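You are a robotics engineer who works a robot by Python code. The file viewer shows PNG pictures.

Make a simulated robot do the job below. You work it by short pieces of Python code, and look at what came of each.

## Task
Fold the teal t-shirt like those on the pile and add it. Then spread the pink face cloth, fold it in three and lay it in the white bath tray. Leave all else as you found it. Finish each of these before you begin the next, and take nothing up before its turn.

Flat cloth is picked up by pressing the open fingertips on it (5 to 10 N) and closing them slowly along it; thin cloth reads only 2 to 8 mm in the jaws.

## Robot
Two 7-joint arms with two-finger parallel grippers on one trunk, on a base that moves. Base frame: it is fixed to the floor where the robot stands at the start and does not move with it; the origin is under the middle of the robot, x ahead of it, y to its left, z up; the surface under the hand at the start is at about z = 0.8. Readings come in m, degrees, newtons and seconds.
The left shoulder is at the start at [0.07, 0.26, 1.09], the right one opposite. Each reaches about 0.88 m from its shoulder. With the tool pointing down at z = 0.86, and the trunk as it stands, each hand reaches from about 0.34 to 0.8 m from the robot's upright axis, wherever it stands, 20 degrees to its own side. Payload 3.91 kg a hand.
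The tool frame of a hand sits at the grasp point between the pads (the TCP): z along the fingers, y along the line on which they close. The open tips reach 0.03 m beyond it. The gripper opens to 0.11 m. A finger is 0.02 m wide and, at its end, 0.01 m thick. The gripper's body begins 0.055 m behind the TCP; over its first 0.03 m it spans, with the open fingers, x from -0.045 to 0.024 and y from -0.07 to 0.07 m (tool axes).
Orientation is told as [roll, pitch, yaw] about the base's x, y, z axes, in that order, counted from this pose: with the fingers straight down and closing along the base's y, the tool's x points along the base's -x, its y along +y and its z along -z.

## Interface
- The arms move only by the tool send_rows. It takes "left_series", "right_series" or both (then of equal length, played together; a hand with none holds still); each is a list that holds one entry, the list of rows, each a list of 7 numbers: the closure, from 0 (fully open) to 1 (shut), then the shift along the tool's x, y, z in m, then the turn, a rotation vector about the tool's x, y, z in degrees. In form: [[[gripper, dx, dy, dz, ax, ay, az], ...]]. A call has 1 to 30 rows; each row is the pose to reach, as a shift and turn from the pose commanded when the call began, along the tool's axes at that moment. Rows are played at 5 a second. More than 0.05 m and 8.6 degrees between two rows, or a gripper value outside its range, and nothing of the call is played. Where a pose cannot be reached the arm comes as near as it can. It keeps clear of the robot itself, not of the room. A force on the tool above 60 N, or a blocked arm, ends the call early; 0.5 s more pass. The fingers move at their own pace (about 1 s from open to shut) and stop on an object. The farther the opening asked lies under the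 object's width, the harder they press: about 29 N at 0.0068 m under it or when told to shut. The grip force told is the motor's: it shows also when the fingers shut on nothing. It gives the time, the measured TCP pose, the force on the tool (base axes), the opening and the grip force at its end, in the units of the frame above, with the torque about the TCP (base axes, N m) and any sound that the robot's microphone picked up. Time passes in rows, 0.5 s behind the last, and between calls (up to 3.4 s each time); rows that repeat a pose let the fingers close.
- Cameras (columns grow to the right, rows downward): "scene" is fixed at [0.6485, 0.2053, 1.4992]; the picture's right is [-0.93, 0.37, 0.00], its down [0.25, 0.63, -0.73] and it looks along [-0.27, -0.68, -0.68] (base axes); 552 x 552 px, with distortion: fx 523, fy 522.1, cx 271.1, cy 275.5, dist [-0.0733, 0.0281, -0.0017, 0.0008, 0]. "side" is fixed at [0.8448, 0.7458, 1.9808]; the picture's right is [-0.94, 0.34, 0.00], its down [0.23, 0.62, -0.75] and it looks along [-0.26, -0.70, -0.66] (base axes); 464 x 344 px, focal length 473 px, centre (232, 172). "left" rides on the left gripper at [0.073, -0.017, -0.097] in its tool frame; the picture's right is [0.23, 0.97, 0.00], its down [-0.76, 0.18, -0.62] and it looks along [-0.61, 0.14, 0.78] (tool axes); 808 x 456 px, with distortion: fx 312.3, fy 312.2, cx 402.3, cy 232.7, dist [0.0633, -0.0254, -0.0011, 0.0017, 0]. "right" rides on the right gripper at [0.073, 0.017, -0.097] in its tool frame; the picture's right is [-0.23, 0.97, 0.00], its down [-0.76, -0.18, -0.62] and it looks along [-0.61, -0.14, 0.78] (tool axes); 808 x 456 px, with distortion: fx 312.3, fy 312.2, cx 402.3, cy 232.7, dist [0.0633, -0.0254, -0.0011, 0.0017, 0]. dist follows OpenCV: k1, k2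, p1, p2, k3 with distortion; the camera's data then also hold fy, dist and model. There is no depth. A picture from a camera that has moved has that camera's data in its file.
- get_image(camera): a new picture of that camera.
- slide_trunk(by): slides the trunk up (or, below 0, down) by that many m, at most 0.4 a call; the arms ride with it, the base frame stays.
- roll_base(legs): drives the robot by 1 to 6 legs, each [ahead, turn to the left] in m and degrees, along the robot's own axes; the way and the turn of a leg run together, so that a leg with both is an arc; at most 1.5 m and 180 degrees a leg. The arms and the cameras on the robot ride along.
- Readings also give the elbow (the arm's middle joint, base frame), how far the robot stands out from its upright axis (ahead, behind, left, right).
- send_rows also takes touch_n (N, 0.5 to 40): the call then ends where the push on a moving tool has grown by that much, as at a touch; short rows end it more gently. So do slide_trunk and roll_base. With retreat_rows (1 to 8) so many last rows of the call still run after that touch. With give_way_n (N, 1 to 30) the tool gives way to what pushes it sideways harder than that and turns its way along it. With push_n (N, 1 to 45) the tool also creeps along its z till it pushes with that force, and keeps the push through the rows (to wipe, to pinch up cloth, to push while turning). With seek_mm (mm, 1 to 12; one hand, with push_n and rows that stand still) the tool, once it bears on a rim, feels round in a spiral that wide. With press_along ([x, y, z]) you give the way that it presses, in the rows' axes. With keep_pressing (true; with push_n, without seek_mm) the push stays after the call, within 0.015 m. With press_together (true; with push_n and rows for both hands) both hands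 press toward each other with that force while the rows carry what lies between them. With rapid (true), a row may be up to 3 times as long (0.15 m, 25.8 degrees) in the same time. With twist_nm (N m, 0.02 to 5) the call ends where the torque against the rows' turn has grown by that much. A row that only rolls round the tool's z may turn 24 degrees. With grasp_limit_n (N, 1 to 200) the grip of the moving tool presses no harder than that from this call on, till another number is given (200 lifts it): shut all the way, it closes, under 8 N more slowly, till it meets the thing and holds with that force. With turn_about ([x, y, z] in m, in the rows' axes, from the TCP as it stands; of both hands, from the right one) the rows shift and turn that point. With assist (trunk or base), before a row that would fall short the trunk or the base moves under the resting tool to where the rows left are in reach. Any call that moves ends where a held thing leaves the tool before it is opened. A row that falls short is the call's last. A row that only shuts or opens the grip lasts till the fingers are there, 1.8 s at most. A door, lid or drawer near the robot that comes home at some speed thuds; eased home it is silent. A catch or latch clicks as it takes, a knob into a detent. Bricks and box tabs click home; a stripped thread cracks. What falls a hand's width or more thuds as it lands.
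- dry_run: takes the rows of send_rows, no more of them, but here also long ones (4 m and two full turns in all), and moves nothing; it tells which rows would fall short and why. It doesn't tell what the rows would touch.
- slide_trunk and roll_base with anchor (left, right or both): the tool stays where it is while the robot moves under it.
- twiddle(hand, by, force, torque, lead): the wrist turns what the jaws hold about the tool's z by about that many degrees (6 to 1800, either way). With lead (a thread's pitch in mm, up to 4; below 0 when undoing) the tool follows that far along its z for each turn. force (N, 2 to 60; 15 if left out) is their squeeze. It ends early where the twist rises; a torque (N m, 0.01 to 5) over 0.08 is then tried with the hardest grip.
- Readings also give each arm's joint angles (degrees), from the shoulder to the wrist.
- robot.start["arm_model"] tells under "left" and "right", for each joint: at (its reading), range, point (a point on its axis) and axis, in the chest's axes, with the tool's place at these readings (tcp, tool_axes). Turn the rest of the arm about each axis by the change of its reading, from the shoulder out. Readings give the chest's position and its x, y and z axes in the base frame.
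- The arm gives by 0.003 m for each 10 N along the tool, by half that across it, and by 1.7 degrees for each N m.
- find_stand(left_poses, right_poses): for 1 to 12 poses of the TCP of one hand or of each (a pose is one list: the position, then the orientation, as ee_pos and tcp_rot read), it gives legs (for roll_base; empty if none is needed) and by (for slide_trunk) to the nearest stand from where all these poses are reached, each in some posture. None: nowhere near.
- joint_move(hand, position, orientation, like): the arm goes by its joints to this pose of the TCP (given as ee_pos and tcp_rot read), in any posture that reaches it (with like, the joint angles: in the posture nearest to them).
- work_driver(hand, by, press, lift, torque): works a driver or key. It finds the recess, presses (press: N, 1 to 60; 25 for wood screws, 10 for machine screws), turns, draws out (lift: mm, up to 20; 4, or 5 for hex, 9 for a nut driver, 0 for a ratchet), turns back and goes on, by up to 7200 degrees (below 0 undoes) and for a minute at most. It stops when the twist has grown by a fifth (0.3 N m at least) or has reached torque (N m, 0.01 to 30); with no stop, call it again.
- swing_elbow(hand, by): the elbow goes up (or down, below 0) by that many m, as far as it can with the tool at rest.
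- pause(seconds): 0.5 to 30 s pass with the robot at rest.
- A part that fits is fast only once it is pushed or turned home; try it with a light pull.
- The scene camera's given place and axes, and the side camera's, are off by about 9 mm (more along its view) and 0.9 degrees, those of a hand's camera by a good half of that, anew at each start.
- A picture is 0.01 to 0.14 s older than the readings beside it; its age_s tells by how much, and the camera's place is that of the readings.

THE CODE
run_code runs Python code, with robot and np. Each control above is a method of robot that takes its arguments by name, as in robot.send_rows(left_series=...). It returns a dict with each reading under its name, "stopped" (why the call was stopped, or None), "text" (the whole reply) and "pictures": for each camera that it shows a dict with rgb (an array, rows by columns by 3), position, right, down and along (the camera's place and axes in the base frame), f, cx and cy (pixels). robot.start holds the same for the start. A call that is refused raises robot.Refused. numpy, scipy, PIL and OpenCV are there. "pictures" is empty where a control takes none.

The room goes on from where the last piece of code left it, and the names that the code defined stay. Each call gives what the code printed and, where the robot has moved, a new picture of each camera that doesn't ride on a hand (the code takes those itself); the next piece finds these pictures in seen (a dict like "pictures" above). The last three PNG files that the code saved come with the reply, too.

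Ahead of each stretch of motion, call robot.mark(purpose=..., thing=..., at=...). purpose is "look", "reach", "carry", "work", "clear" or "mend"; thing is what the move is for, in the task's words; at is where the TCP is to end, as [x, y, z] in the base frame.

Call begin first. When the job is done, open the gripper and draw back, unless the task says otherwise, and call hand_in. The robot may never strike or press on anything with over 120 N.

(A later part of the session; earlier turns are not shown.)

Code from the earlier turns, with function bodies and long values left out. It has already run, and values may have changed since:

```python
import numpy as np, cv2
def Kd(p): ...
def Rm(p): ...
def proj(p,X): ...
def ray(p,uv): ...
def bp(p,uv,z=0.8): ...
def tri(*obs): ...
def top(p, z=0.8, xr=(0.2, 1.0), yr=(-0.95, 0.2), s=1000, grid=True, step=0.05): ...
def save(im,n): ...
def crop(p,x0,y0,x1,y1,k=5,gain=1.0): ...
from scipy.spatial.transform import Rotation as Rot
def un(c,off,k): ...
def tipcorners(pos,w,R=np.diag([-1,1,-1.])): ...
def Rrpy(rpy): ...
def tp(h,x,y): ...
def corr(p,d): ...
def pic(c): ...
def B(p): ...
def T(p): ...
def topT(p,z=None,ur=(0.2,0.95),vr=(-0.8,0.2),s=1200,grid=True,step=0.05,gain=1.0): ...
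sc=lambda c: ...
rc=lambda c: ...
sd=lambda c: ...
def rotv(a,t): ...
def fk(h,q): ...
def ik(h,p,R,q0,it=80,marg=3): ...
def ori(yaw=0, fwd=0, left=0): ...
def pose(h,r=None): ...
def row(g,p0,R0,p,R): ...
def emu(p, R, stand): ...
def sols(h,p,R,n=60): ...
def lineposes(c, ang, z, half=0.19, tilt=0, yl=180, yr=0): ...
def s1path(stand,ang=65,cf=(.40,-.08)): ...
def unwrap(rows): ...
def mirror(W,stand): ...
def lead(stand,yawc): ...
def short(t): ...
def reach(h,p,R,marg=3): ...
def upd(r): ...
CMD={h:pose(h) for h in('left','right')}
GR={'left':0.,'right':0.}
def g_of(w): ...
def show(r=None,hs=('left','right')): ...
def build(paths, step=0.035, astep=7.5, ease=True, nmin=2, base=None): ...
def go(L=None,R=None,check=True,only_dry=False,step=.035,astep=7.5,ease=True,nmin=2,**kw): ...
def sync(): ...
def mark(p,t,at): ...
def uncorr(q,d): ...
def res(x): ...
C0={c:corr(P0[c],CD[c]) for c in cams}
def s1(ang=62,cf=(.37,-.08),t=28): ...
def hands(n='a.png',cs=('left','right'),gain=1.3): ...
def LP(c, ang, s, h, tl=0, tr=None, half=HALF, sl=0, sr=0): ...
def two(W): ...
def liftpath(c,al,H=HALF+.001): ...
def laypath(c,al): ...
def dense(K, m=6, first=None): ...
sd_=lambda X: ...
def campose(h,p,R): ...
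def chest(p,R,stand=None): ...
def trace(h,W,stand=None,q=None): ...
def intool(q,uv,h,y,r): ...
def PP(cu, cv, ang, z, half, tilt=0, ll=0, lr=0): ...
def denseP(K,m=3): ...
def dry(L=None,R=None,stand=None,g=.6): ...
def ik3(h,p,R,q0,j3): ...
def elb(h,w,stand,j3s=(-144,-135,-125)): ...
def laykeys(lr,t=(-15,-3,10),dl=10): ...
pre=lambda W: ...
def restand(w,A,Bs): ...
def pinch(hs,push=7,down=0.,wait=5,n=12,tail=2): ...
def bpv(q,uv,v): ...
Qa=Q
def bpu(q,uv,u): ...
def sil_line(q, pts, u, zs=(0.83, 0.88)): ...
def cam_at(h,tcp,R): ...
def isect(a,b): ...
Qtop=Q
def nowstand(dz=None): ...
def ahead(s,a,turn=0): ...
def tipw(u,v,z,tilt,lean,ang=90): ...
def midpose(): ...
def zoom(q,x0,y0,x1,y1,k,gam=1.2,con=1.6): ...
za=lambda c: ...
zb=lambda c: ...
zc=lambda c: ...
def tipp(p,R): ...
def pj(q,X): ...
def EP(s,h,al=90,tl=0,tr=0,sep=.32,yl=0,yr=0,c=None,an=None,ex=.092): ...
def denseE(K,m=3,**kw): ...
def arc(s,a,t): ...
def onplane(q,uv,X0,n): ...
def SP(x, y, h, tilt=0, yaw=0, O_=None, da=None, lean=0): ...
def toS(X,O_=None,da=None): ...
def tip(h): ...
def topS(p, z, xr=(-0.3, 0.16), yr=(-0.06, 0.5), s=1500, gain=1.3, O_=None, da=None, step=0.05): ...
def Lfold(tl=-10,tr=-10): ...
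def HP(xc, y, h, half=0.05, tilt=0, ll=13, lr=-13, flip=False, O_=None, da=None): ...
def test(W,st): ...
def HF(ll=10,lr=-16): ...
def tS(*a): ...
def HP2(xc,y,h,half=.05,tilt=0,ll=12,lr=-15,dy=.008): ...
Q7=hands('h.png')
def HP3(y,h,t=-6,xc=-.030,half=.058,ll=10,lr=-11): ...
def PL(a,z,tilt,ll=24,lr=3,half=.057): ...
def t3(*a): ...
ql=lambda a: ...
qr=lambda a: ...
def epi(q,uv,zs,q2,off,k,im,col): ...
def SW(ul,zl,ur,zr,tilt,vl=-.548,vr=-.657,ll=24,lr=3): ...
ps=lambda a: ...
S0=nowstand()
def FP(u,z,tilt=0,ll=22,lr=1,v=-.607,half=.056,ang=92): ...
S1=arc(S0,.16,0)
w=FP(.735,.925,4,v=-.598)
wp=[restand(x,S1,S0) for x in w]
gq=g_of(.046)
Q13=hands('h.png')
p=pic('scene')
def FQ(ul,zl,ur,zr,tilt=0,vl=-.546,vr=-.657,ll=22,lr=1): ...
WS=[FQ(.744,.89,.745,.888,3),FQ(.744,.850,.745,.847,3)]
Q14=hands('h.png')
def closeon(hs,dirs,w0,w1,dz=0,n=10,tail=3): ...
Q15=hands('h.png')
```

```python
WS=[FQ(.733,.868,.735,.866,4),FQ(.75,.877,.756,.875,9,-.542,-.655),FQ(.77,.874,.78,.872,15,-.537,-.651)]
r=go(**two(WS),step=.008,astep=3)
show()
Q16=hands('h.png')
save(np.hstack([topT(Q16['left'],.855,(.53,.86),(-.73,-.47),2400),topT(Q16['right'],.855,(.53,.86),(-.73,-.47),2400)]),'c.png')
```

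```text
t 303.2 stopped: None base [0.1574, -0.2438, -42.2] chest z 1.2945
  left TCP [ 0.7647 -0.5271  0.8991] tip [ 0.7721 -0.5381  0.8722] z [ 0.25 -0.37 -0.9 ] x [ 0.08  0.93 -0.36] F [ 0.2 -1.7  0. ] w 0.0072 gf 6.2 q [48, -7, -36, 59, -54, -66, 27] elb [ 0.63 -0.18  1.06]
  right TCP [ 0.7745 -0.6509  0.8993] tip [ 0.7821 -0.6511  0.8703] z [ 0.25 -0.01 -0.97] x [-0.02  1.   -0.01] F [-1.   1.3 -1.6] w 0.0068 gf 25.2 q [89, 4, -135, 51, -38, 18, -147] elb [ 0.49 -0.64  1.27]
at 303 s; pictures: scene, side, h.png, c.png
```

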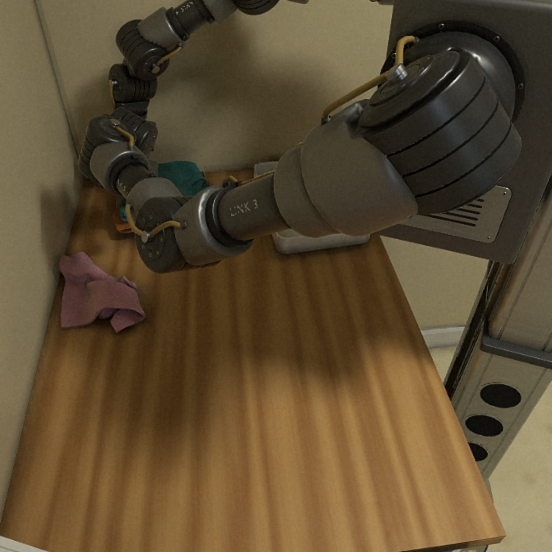

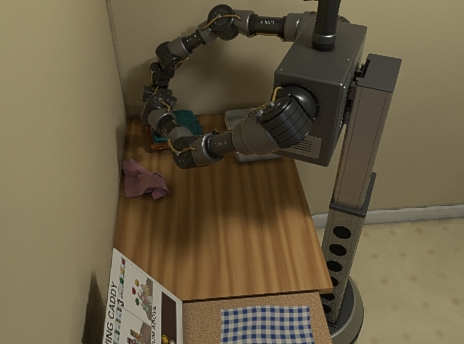

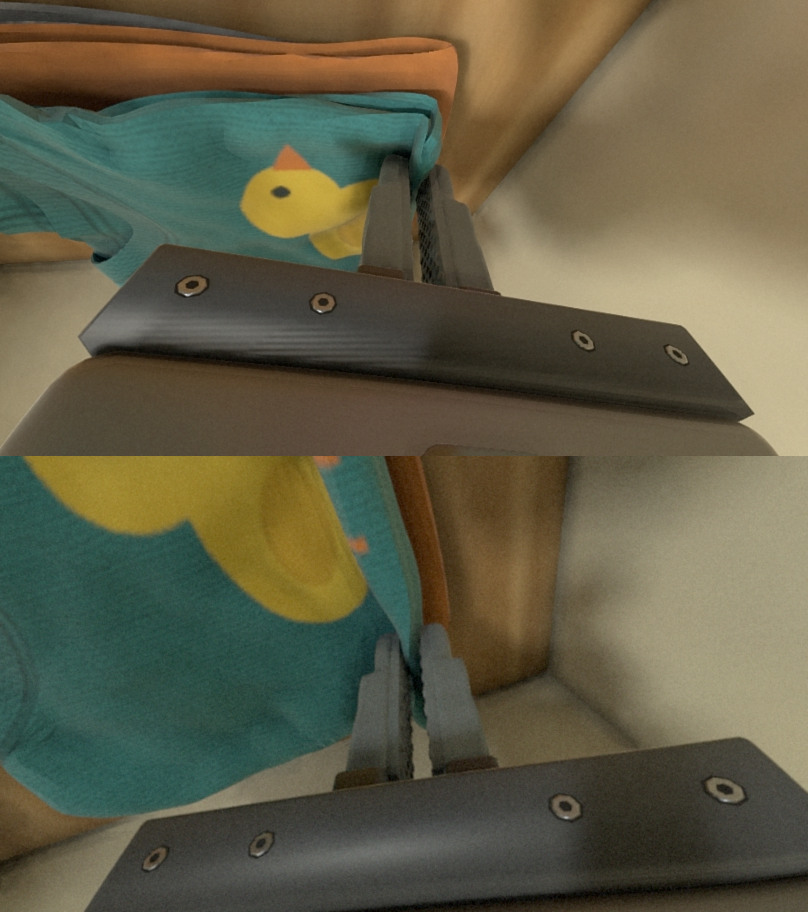

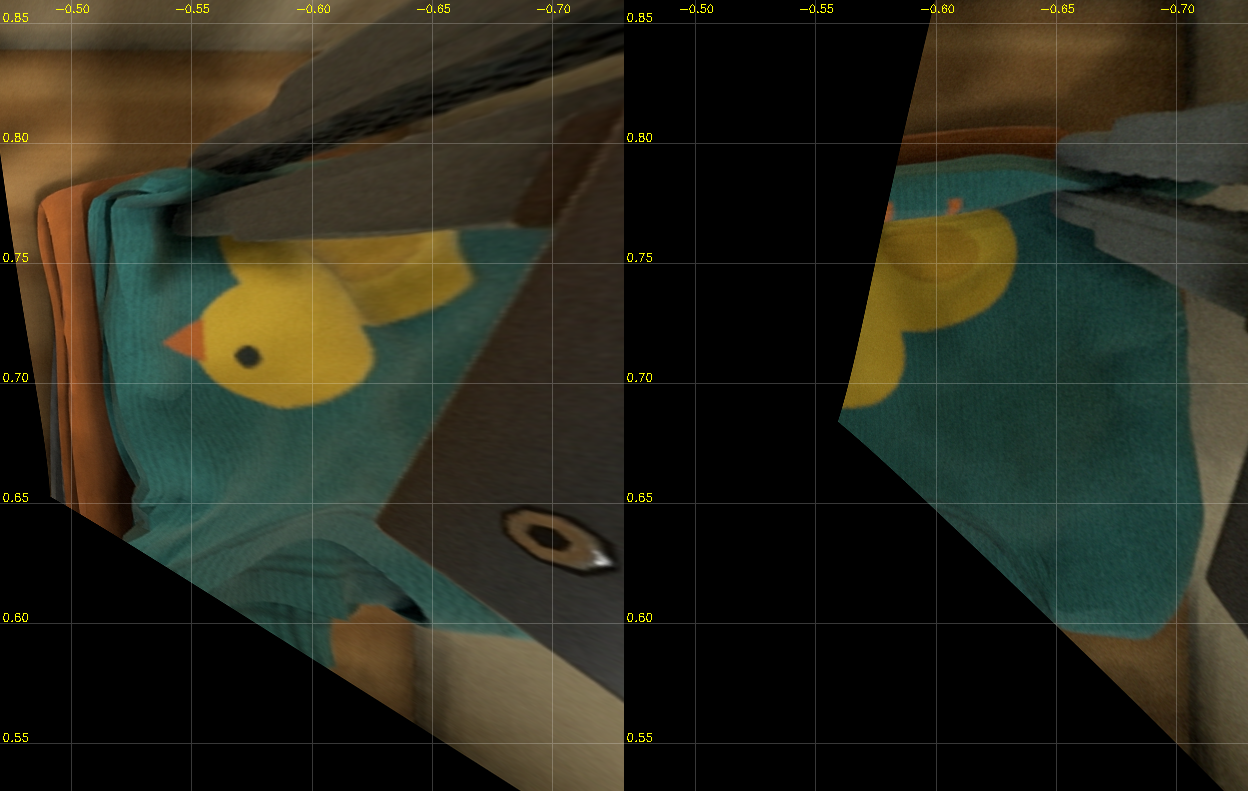

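```python
w0=FQ(.77,.864,.78,.862,13,-.537,-.651);w1=FQ(.786,.866,.796,.864,17,-.537,-.651);w2=FQ(.785,.89,.795,.888,17,-.537,-.651);w3=FQ(.75,.97,.755,.97,10,-.525,-.64)
print(test([w0,w1,w2,w3],None))
r=go(**two([w0]),step=.005,nmin=2)
mark('clear','teal t-shirt',w3[0][0])
g4=g_of(.04)
r=go(L=[w1[0]+(g4,)],R=[w1[1]+(g4,)],nmin=6,ease=False)
r=go(**two([w2,w3]),step=.018,astep=4)
show()
Q17=hands('h.png')
save(np.hstack([topT(Q17['left'],.86,(.53,.86),(-.73,-.47),2400),topT(Q17['right'],.86,(.53,.86),(-.73,-.47),2400)]),'c.png')
```

```text
every row is in reach
t 309.3 stopped: None base [0.1574, -0.2438, -42.2] chest z 1.2948
  left TCP [ 0.7473 -0.5142  0.996 ] tip [ 0.7523 -0.5252  0.9686] z [ 0.17 -0.37 -0.91] x [ 0.05  0.93 -0.37] F [ 0.3 -1.   0.2] w 0.0398 gf 0.1 q [82, 2, -87, 71, -68, -19, 90] elb [ 0.72 -0.18  1.25]
  right TCP [ 0.7517 -0.6398  0.9975] tip [ 0.7569 -0.6402  0.968 ] z [ 0.17 -0.02 -0.98] x [-0.02  1.   -0.02] F [-1.1  0.2 -1.8] w 0.0398 gf 0.0 q [102, 7, -133, 64, -48, 21, -144] elb [ 0.48 -0.65  1.35]
at 309 s; pictures: scene, side, h.png, c.png
```

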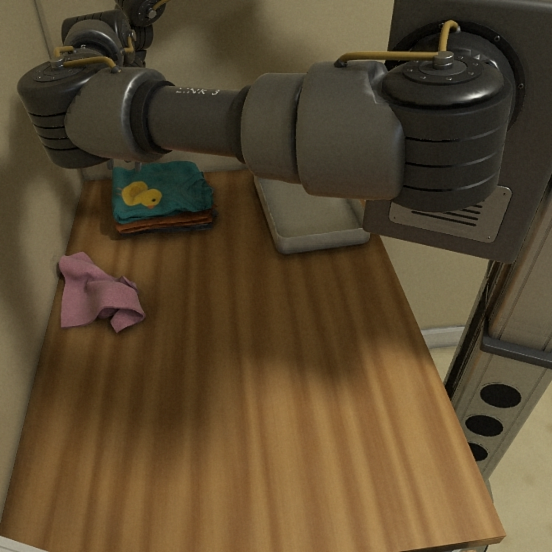

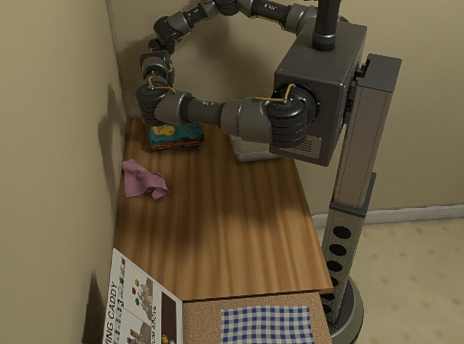

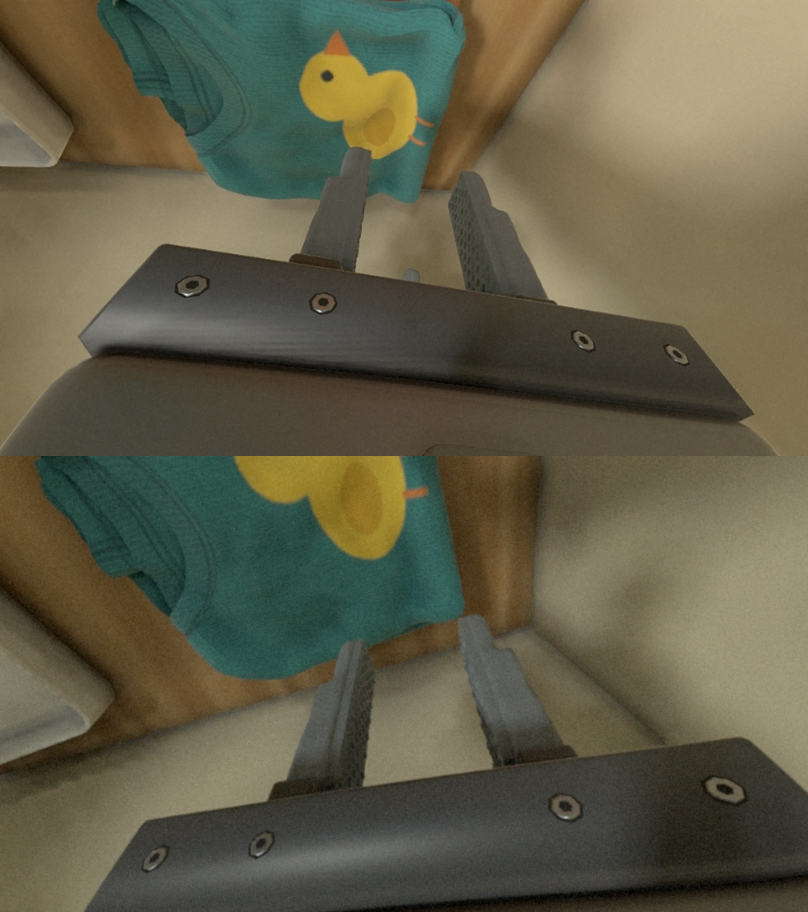

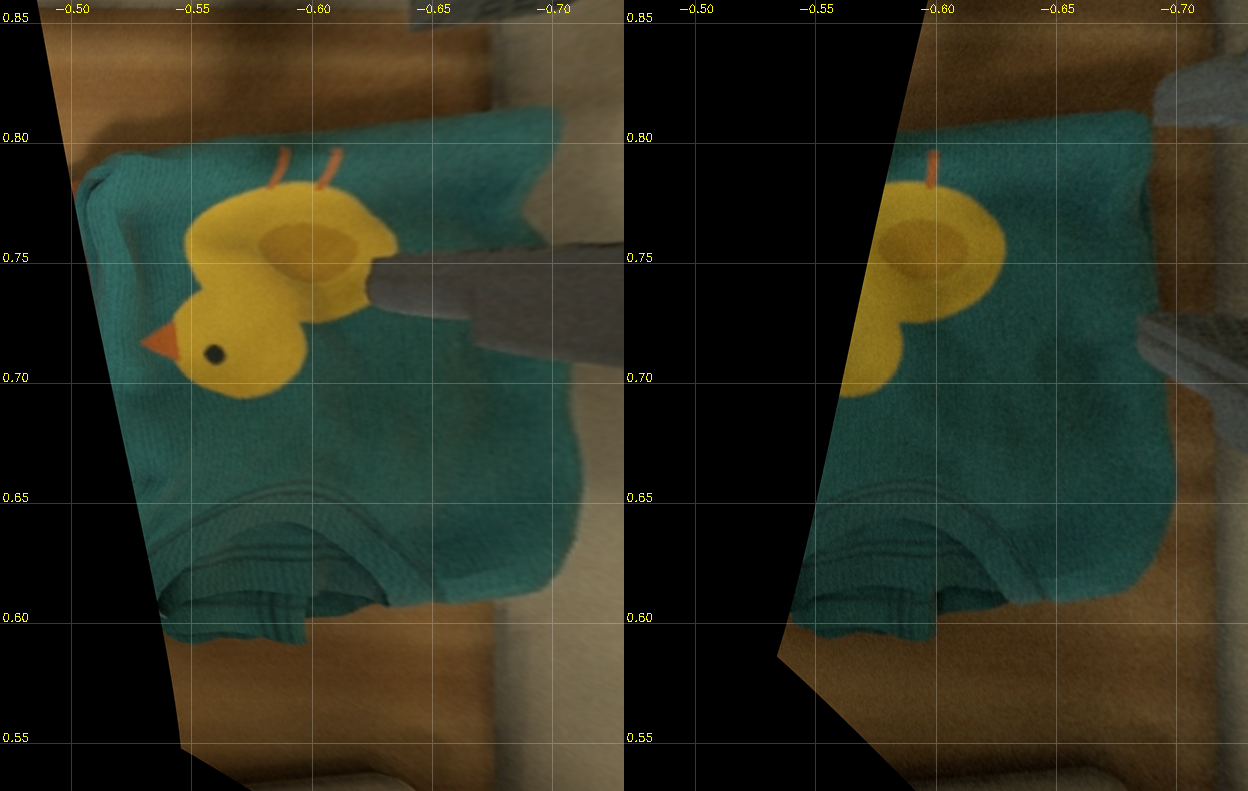

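```python
p=pic('scene');s=pic('side')
save(zoom(p,100,140,250,240,7,gam=1.3,con=1.6),'c.png')
save(np.hstack([zoom(C0['scene'],45,240,160,345,7,gam=1.1,con=1.8),zoom(C0['side'],112,148,182,212,735/64,gam=1.1,con=1.8)[:735]]),'a.png')
X=(0.80,-0.35,0.82);cand=[]
for k,v in list(globals().items()):
    items=[(k,v)] if isinstance(v,dict) and 'rgb' in v else ([(k+'.'+c,x) for c,x in v.items() if isinstance(x,dict) and 'rgb' in x] if isinstance(v,dict) else [])
    for nm,q in items:
        if q['rgb'].shape[1]==808:
            uv=pj(q,X)
            if 0<uv[0]<808 and 0<uv[1]<260: cand.append((nm,q));print(nm,T(q['position']).round(2),uv.round(0))
```

```text
Qa.left [ 0.65 -0.21  1.15] [548.  73.]
Qtop.left [ 0.46 -0.31  1.06] [739. 201.]
Qtop.right [ 0.76 -0.65  1.15] [ 4. 66.]
at 309 s; pictures: c.png, a.png
```

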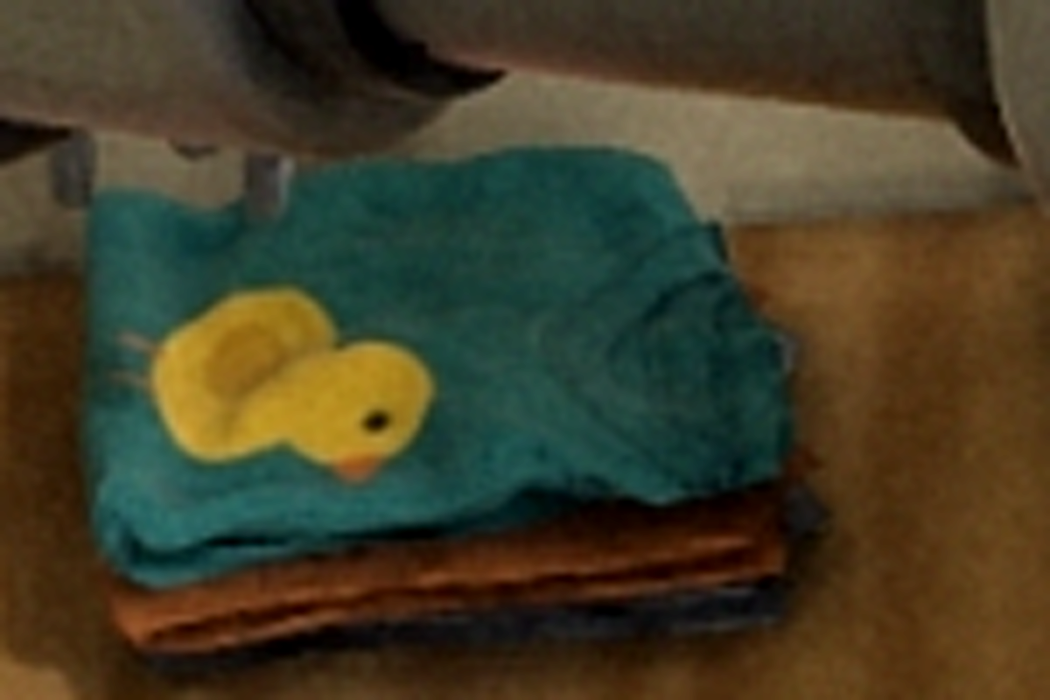

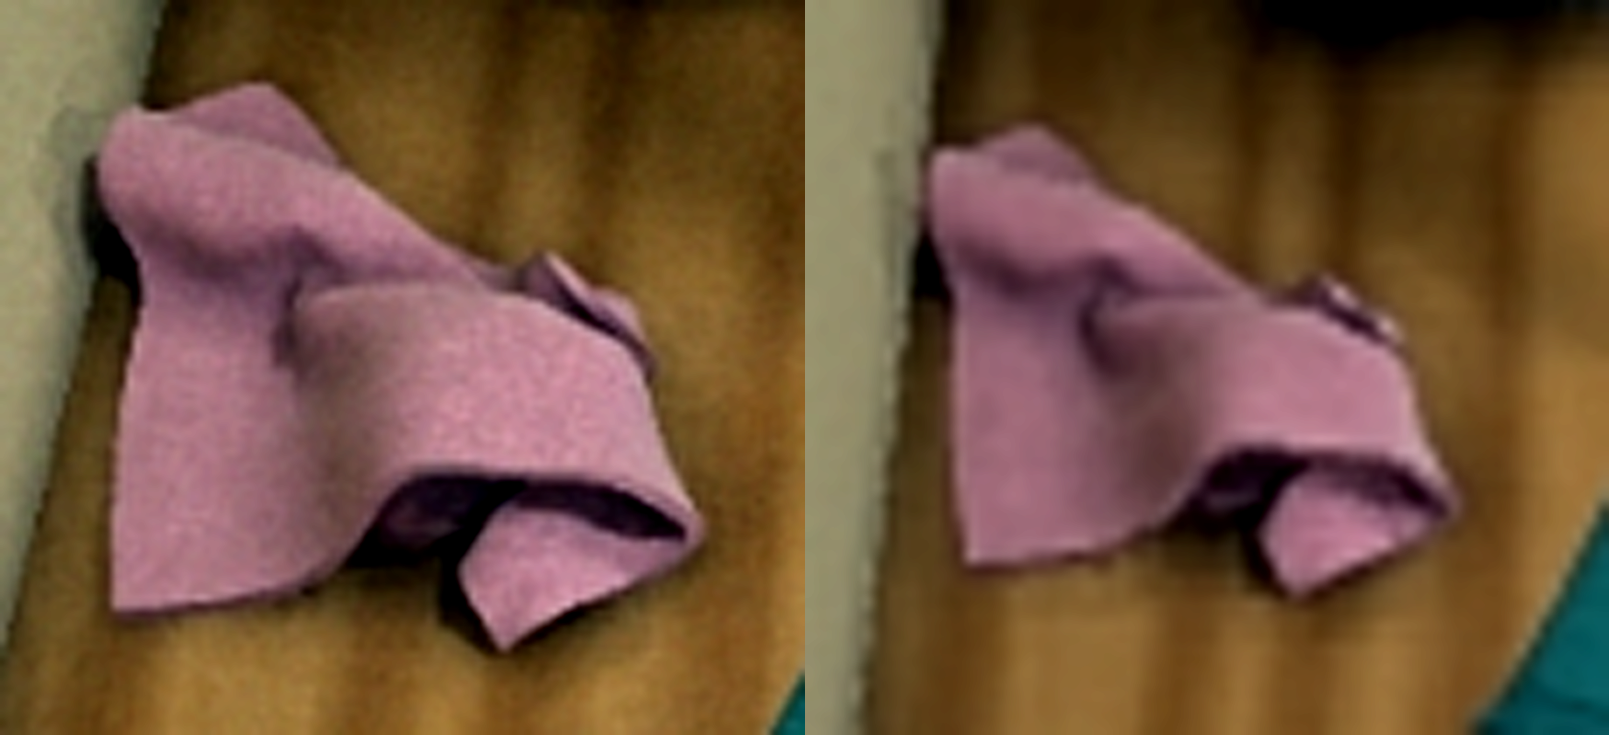

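```python
save(np.hstack([zoom(Qa['left'],450,0,660,170,4,gam=1.1,con=1.6),zoom(Qtop['left'],660,110,808,280,4,gam=1.1,con=1.6)]),'a.png')
save(np.hstack([topT(C0['scene'],.805,(.68,.94),(-.52,-.2),2200),topT(Qa['left'],.805,(.68,.94),(-.52,-.2),2200)]),'b.png')
save(np.hstack([zoom(Q7['left'],690,40,808,240,4,gam=1.1,con=1.6),zoom(Qtop['right'],0,0,150,200,4,gam=1.1,con=1.6)]),'c.png')
```

```text
at 309 s; pictures: a.png, b.png, c.png
```

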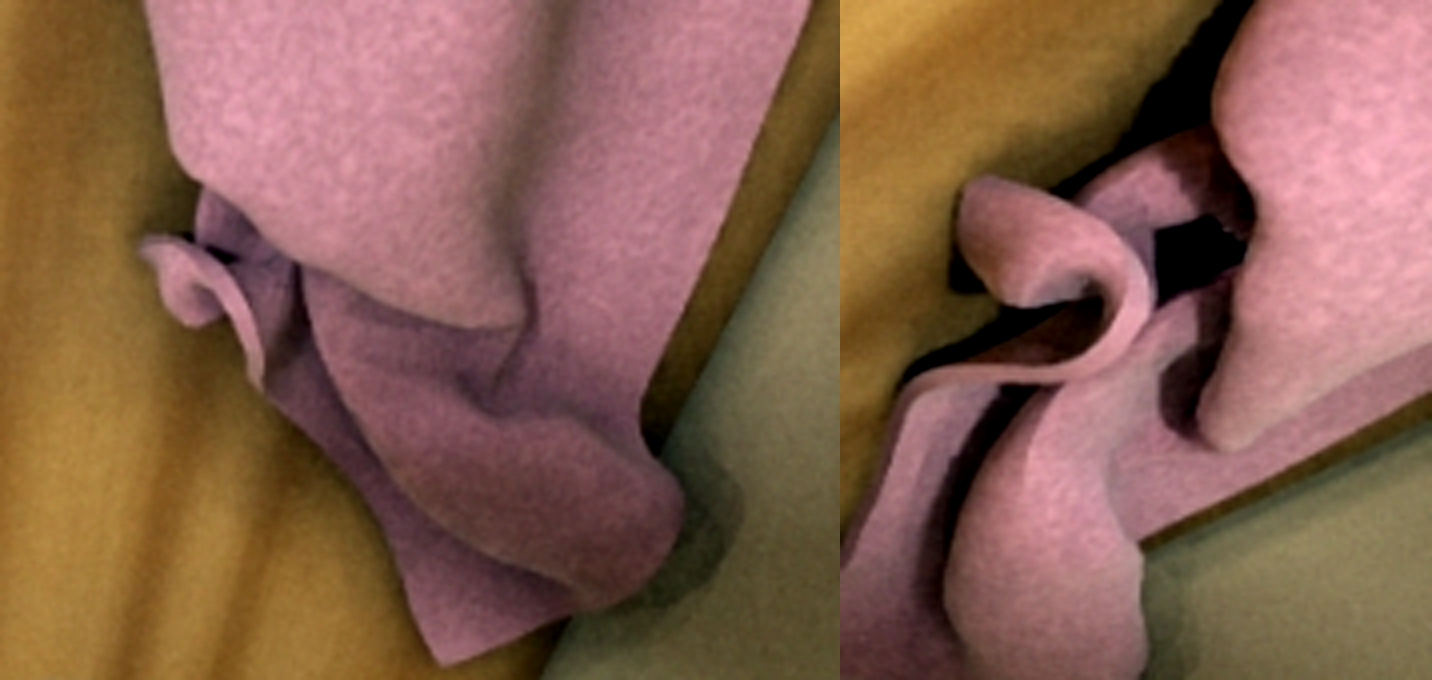

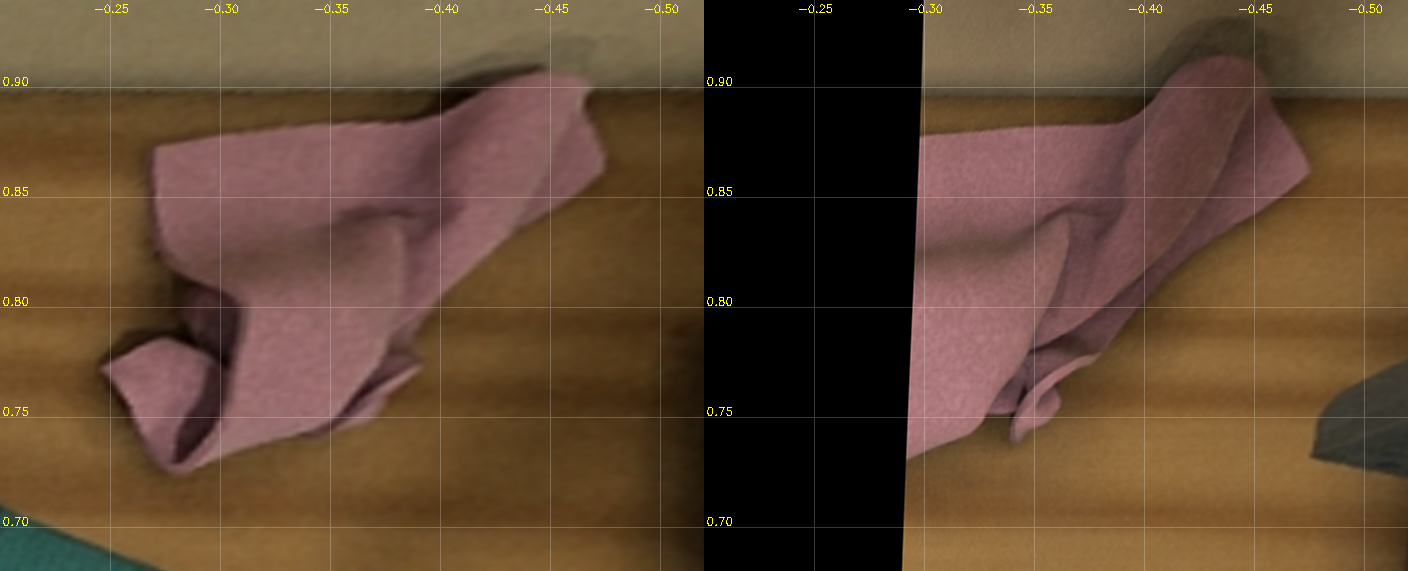

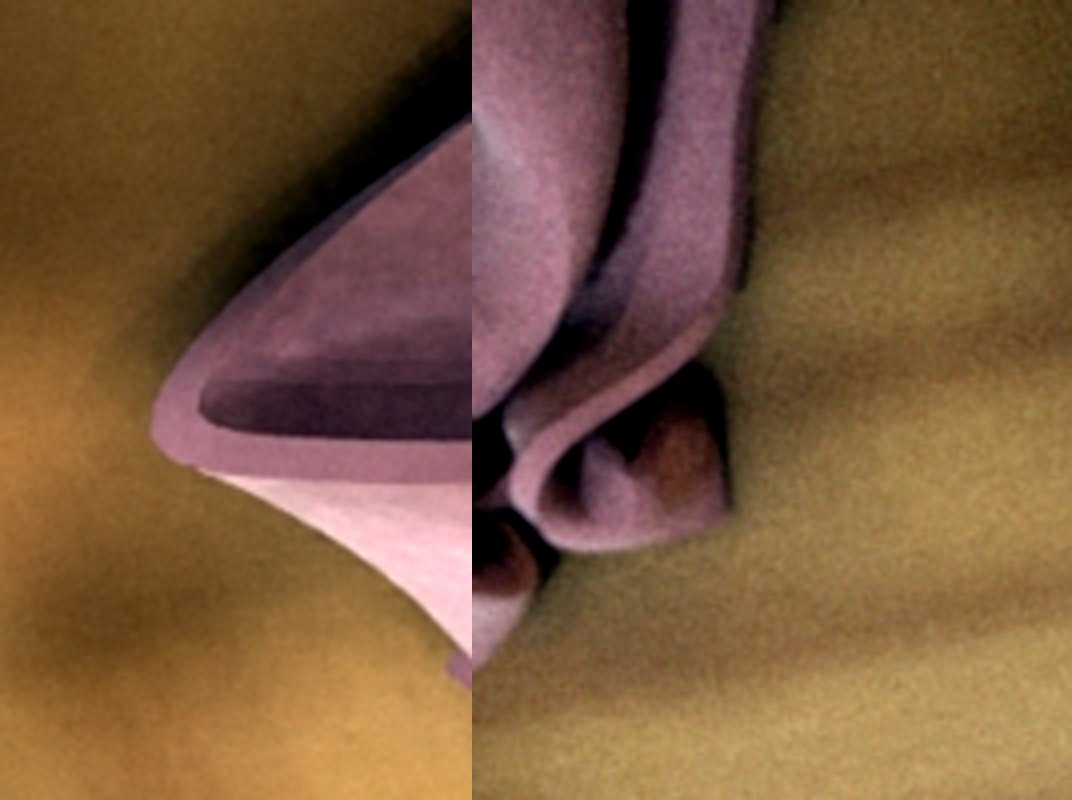

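```python
sc=C0['scene'];z7=lambda a:(sc,un(a,(45,240),7))
qa=lambda a:(Qa['left'],un(a,(450,0),4));qt=lambda a:(Qtop['left'],un((a[0]-840,a[1]),(660,110),4));qr_=lambda a:(Qtop['right'],un((a[0]-472,a[1]),(0,0),4))
print('B',t3(z7((265,85)),qa((443,665))))
print('D tip',t3(qa((140,245)),qt((975,180))),t3(qa((140,245)),qr_((728,520))),t3(qa((140,245)),z7((655,365))))
print('D low',t3(qa((195,325)),qt((1010,303))))
print('curl top',t3(qa((235,285)),z7((550,258))),t3(qa((235,285)),qt((1145,300))))
print('fold',t3(z7((703,525)),(Q7['left'],un((152,430),(690,40),4))))
for z in(.803,.81,.82,.83): print('C',T(bp(*z7((503,650)),z)).round(3),T(bp(C0['side'],un((1298-805,598),(112,148),735/64),z)).round(3))
S0=nowstand()
W=[PP(.76,-.33,90,.95,.06,5,15,-10),PP(.76,-.307,85,.86,.05,0,14,-14),PP(.76,-.307,85,.805,.05,0,14,-14),PP(.70,-.30,85,1.1,.11,0,5,-5)]
print(test(W,None))
def TP(u,z,ll=5,lr=15,v=-.572,half=.105,tilt=0):
    o=[]
    for sg,l in((1,ll),(-1,lr)): o.append(tipp((u,v+sg*half,z),ori(180,tilt,-l)))
    return o
for st in [(-.011,-.118,-50,.205),(-.02,-.152,-45,.205),(.02,-.155,-50,.205),(.0,-.15,-42,.205),(.0,-.15,-50,.1)]:
    W=[TP(.372,.95),TP(.372,.82)]
    print(st,test(W,st)[:200],[elb('right',w[1],st,(-140,-125)) for w in W])
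```

```text
B (array([ 0.865, -0.478,  0.801]), array([0.0001, 0.0001]))
D tip (array([ 0.74 , -0.343,  0.802]), array([0.0003, 0.0003])) (array([ 0.741, -0.343,  0.801]), array([0.0011, 0.0011])) (array([ 0.74 , -0.341,  0.807]), array([0.0008, 0.0008]))
D low (array([ 0.752, -0.354,  0.824]), array([0.0006, 0.0006]))
curl top (array([ 0.754, -0.332,  0.855]), array([0.0044, 0.0044])) (array([ 0.755, -0.339,  0.838]), array([0.0003, 0.0003]))
fold (array([ 0.722, -0.272,  0.816]), array([0.0006, 0.0006]))
C [[ 0.773 -0.248  0.803]] [[ 0.774 -0.248  0.803]]
C [[ 0.771 -0.242  0.81 ]] [[ 0.773 -0.241  0.81 ]]
C [[ 0.768 -0.233  0.82 ]] [[ 0.772 -0.231  0.82 ]]
C [[ 0.765 -0.224  0.83 ]] [[ 0.77  -0.221  0.83 ]]
every row is in reach
(-0.011, -0.118, -50, 0.205) every row is in reach [[-0.545, -0.554], [None, None]]
(-0.02, -0.152, -45, 0.205) every row is in reach [[-0.589, -0.608], [-0.572, -0.577]]
(0.02, -0.155, -50, 0.205) every row is in reach [[-0.593, -0.616], [-0.585, -0.595]]
(0.0, -0.15, -42, 0.205) every row is in reach [[-0.613, -0.637], [-0.606, -0.62]]
(0.0, -0.15, -50, 0.1) every row is in reach [[-0.563, -0.587], [-0.578, -0.594]]
at 309 s; pictures: scene, side
```

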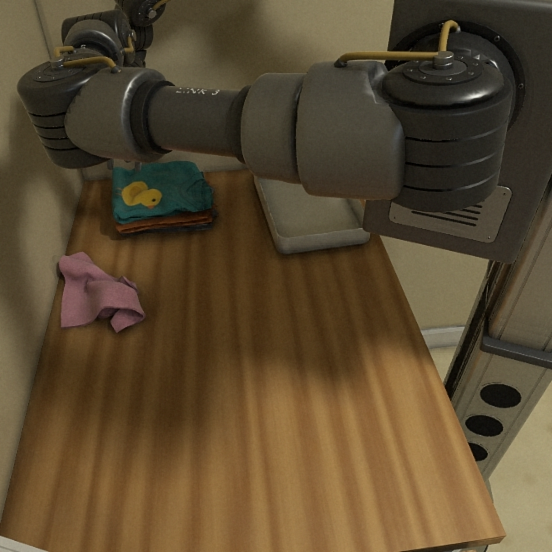

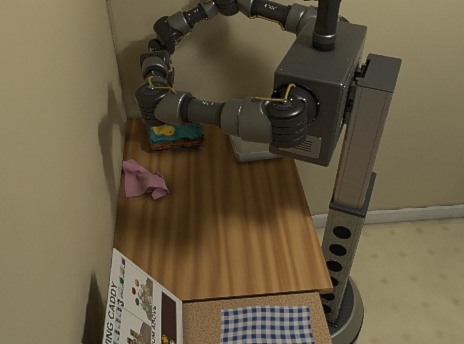

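```python
def FT(u,v,z,tilt=38,lean=0,yaw=180):
    # fingers tilted toward the tool's own +x side; lean: wrist toward +v (about u)
    Rz=Rot.from_euler('z',yaw-180,degrees=True).as_matrix()
    return tipp((u,v,z),Rz@Rot.from_rotvec(np.radians([-lean,0,0])).as_matrix()@ori(180,tilt,0))
print(FT(0,0,0,38,5)[1].round(2))
gA=g_of(.04)
L=[FT(.745,-.44,.985,15,8,245)+(gA,),FT(.78,-.33,.96,30,4,205)+(gA,),FT(.855,-.281,.87,38,4)+(gA,)]
Rr=[FT(.755,-.615,.985,8,0,255)+(gA,),FT(.78,-.53,.99,25,0,215)+(gA,),FT(.85,-.46,.95,38,0)+(gA,)]
print(short(dry(L,Rr)['text']),[elb('right',w,S0,(-140,-125)) for w in Rr])
L2=[FT(.862,-.281,.808,38,4),FT(.83,-.16,.83,38,4),FT(.83,-.16,.83,38,4),FT(.76,-.17,1.1,50,0)]
R2=[FT(.85,-.46,.95,38,0),FT(.86,-.39,.87,38,-4),FT(.865,-.385,.808,38,-4),FT(.76,-.39,1.1,50,0)]
print(short(dry(L2,R2)['text']),[elb('right',w,S0,(-140,-125)) for w in R2])
# extent of hand camera toward the wall along the approach
for W in (L,Rr): print([round(float((w[0]+w[1]@np.array([.10,0,-.075]))[0]),3) for w in W])
```

```text
[[ 0.79 -0.    0.62]
 [ 0.05 -1.   -0.07]
 [ 0.61  0.09 -0.79]]
every row is in reach [[-0.618, -0.618], [-0.644, -0.668], [-0.556, -0.589]]
left hand would fall short: row 4 (row 4: joint 3, 4, 5 at its end ; short by 0.05 m and 3.0 degrees; the last pose is in reach with the trunk moved by 0.1 m; ) [[-0.556, -0.589], [-0.508, -0.533], [-0.487, -0.503], [-0.481, -0.553]]
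[0.758, 0.807, 0.869]
[0.777, 0.818, 0.864]
at 309 s; pictures: scene, side
```

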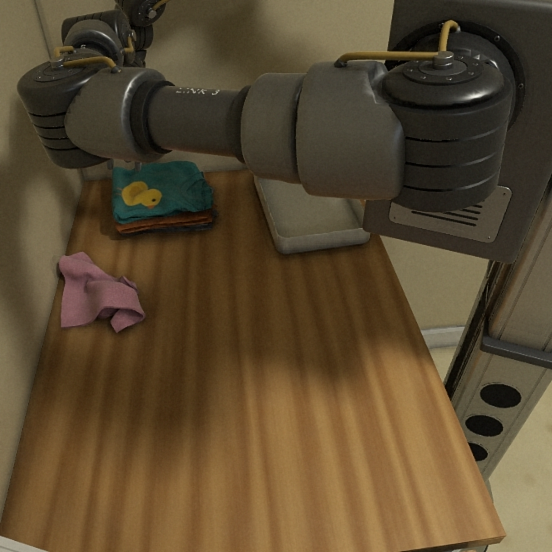

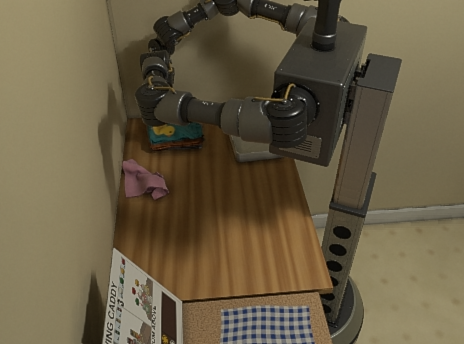

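```python
Rr=[FT(.76,-.61,.985,7,0,255)+(gA,),FT(.795,-.525,.985,19,0,218)+(gA,),FT(.85,-.46,.95,38,0)+(gA,)]
print([elb('right',w,S0,(-140,-125)) for w in Rr],[round(float((w[0]+w[1]@np.array([.10,0,-.075]))[0]),3) for w in Rr])
mark('reach','pink face cloth (far left corner)',L[-1][0])
r=go(L=L,R=Rr,step=.026,astep=7)
show()
Q18=hands('h.png')
save(np.hstack([topT(Q18['left'],.804,(.72,.93),(-.52,-.2),2200),topT(Q18['right'],.804,(.72,.93),(-.56,-.24),2200)]),'a.png')
```

```text
[[-0.608, -0.605], [-0.61, -0.629], [-0.556, -0.589]] [0.782, 0.843, 0.864]
t 314.4 stopped: None base [0.1574, -0.2438, -42.2] chest z 1.2954
  left TCP [ 0.8391 -0.2796  0.8915] tip [ 0.8576 -0.2811  0.8679] z [ 0.62 -0.05 -0.79] x [0.79 0.04 0.61] F [ 0.6 -0.9  0.3] w 0.0398 gf 0.1 q [87, 15, -126, 94, -63, -43, 21] elb [ 0.76 -0.1   1.26]
  right TCP [ 0.8336 -0.4601  0.9721] tip [ 0.852  -0.4601  0.9484] z [ 0.61  0.   -0.79] x [0.79 0.   0.61] F [-1.   0.3 -2.9] w 0.0398 gf 0.1 q [82, 2, -100, 70, -46, -26, -58] elb [ 0.5  -0.62  1.24]
at 314 s; pictures: scene, side, h.png, a.png
```

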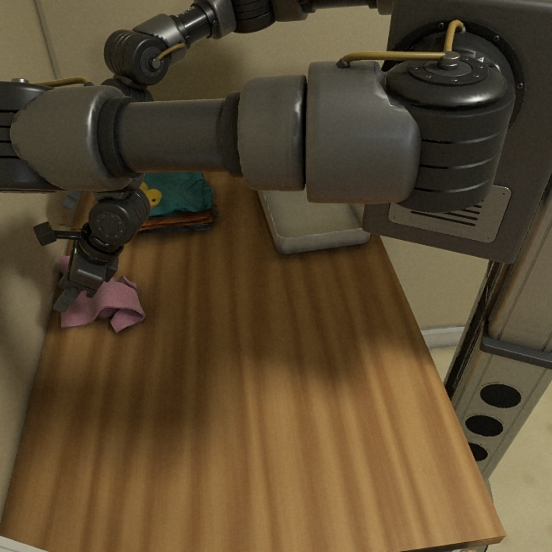

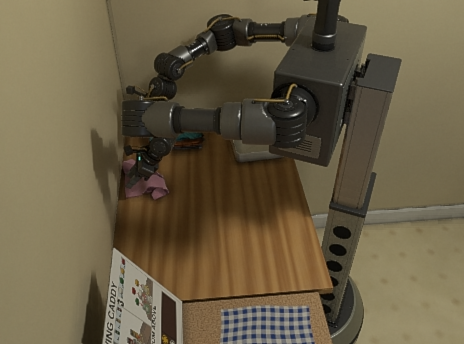

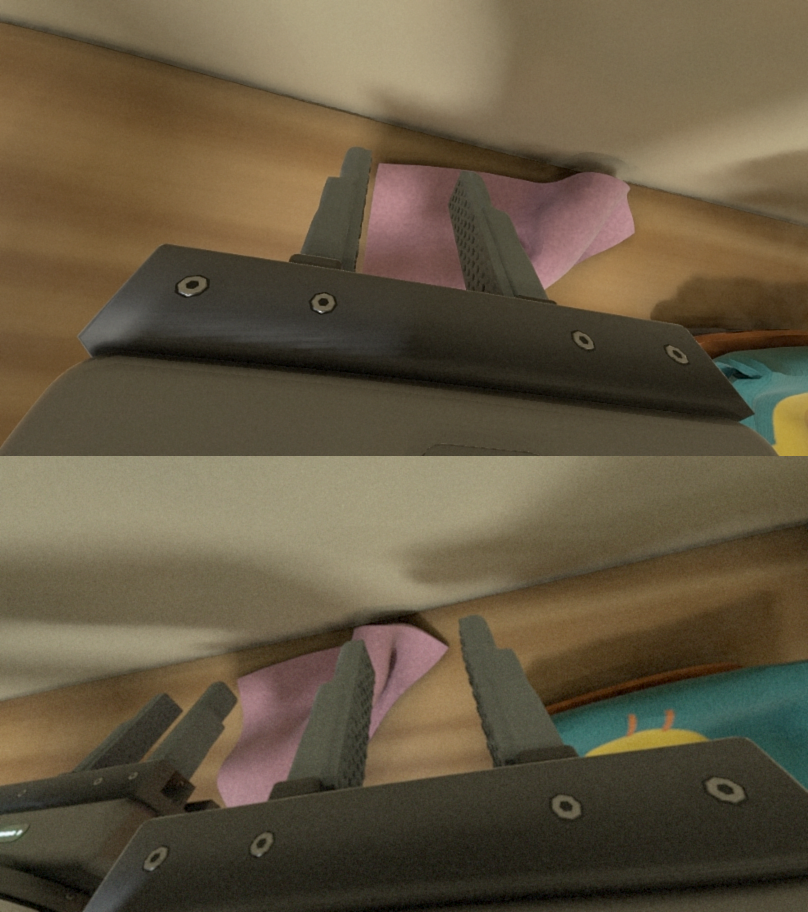

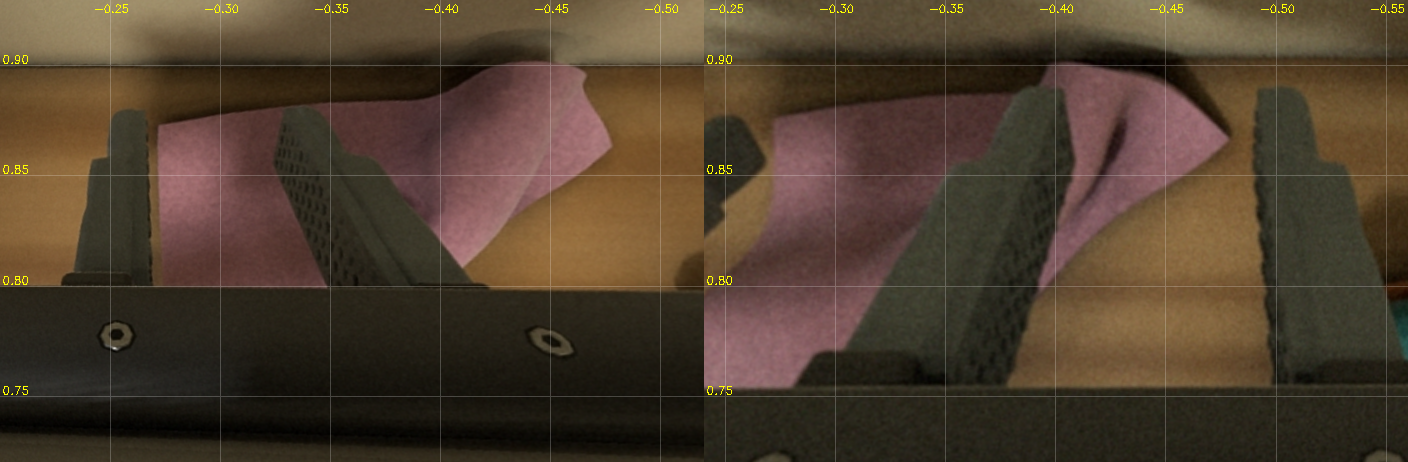

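```python
def pinchv(h,push=7,down=0.,wait=4,n=10,tail=2):
    R=CMD[h][1];dn=R.T@np.array([0,0,-1.])
    gs=[GR[h]]*wait+list(np.linspace(GR[h],1,n+1)[1:])+[1]*tail
    rows=[[float(g)]+[float(x) for x in dn*down*min(1,(i+1)/2)]+[0,0,0] for i,g in enumerate(gs)]
    r=upd(robot.send_rows(push_n=push,press_along=[float(x) for x in dn],**{h+'_series':[rows]}))
    GR[h]=1.;CMD[h]=pose(h);return r
trace('left',[FT(.861,-.286,.81,38,4),FT(.85,-.23,.82,38,4),FT(.83,-.17,.825,38,4)])
mark('reach','pink face cloth (far left corner)',FT(.861,-.286,.808,38,4)[0])
r=go(L=[FT(.860,-.286,.816,38,4)],step=.018,nmin=3)
r=pinchv('left',7,down=.005)
show()
Q19=hands('h.png')
```

```text
[ 0.843 -0.284  0.834] e 0.000 [80, 13, -128, 85, -53, -44, 13] elb [ 0.75 -0.11  1.21] J5 [ 0.73 -0.28  1.06] J6 [ 0.73 -0.27  0.98]
[ 0.832 -0.228  0.844] e 0.000 [82, 20, -130, 96, -54, -49, 16] elb [ 0.76 -0.06  1.23] J5 [ 0.73 -0.23  1.07] J6 [ 0.71 -0.22  0.99]
[ 0.812 -0.168  0.849] e 0.000 [83, 27, -134, 107, -53, -56, 18] elb [ 0.77 -0.01  1.23] J5 [ 0.72 -0.17  1.07] J6 [ 0.69 -0.16  1.  ]
t 320.7 stopped: None base [0.1574, -0.2438, -42.2] chest z 1.2952
  left TCP [ 0.8428 -0.2858  0.8322] tip [ 0.8613 -0.2875  0.8087] z [ 0.62 -0.06 -0.78] x [0.79 0.05 0.62] F [ 0.8 -1.7  7.5] w 0.0052 gf 18.5 q [79, 15, -125, 84, -54, -46, 10] elb [ 0.75 -0.1   1.2 ]
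  right TCP [ 0.8329 -0.4607  0.9727] tip [ 0.8513 -0.4607  0.949 ] z [ 0.61  0.   -0.79] x [0.79 0.   0.61] F [-0.9  0.5 -2.5] w 0.0398 gf 0.2 q [82, 2, -100, 70, -46, -26, -58] elb [ 0.5  -0.62  1.24]
at 321 s; pictures: scene, side, h.png
```

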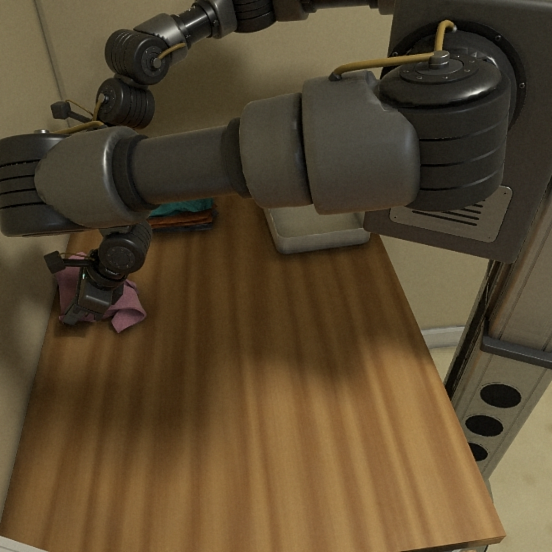

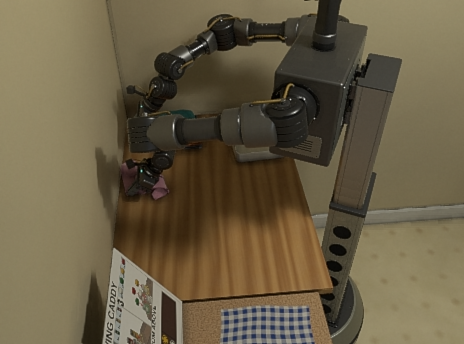

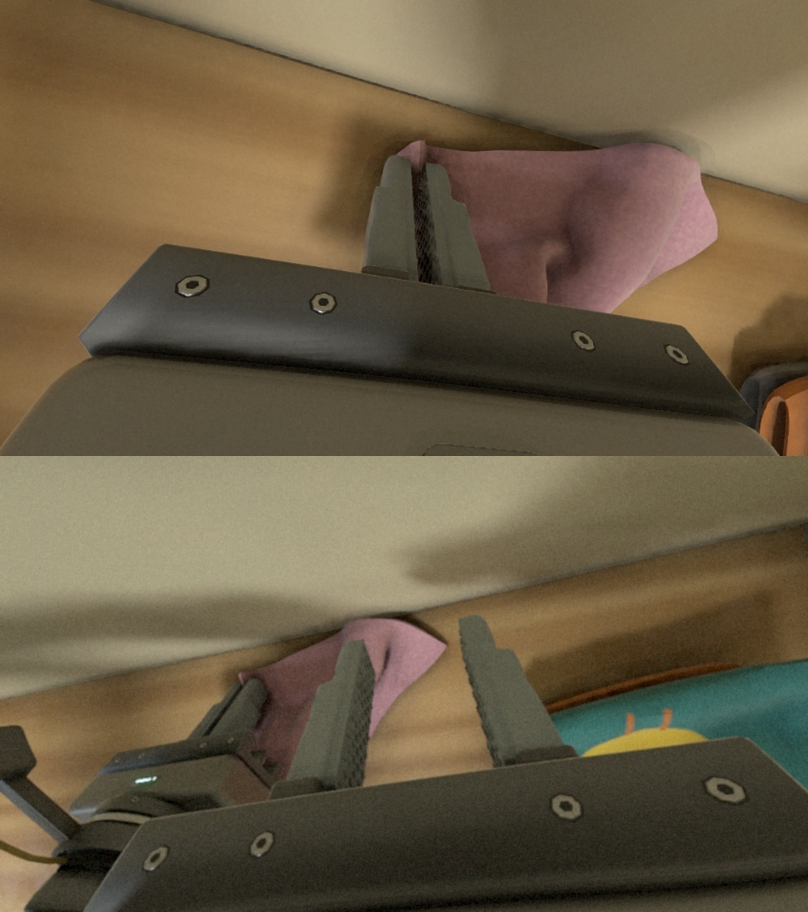

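```python
L=[FT(.855,-.275,.82,38,4),FT(.835,-.22,.825,38,4),FT(.812,-.16,.825,38,4)]
Rr=[FT(.851,-.455,.945,38,0),FT(.852,-.42,.925,38,-2),FT(.853,-.385,.895,38,-4)]
mark('work','pink face cloth (draw it out)',L[-1][0])
r=go(L=L,R=Rr,step=.016)
show()
Q19=hands('h.png')
save(np.hstack([topT(Q19['left'],.804,(.70,.93),(-.45,-.1),2000),topT(Q19['right'],.804,(.70,.93),(-.52,-.17),2000)]),'a.png')
```

```text
t 323.4 stopped: None base [0.1574, -0.2438, -42.2] chest z 1.2948
  left TCP [ 0.7947 -0.1569  0.8467] tip [ 0.8131 -0.1585  0.8231] z [ 0.61 -0.05 -0.79] x [0.79 0.04 0.61] F [ 0.6 -1.2  0.2] w 0.0042 gf 29.1 q [78, 32, -125, 110, -60, -60, 16] elb [0.76 0.02 1.21]
  right TCP [ 0.8368 -0.3876  0.9164] tip [ 0.8552 -0.386   0.8928] z [ 0.61  0.05 -0.79] x [ 0.79 -0.04  0.61] F [-1.1  0.4 -2.7] w 0.0398 gf 0.1 q [76, -6, -102, 62, -40, -28, -59] elb [ 0.51 -0.56  1.2 ]
at 323 s; pictures: scene, side, h.png, a.png
```

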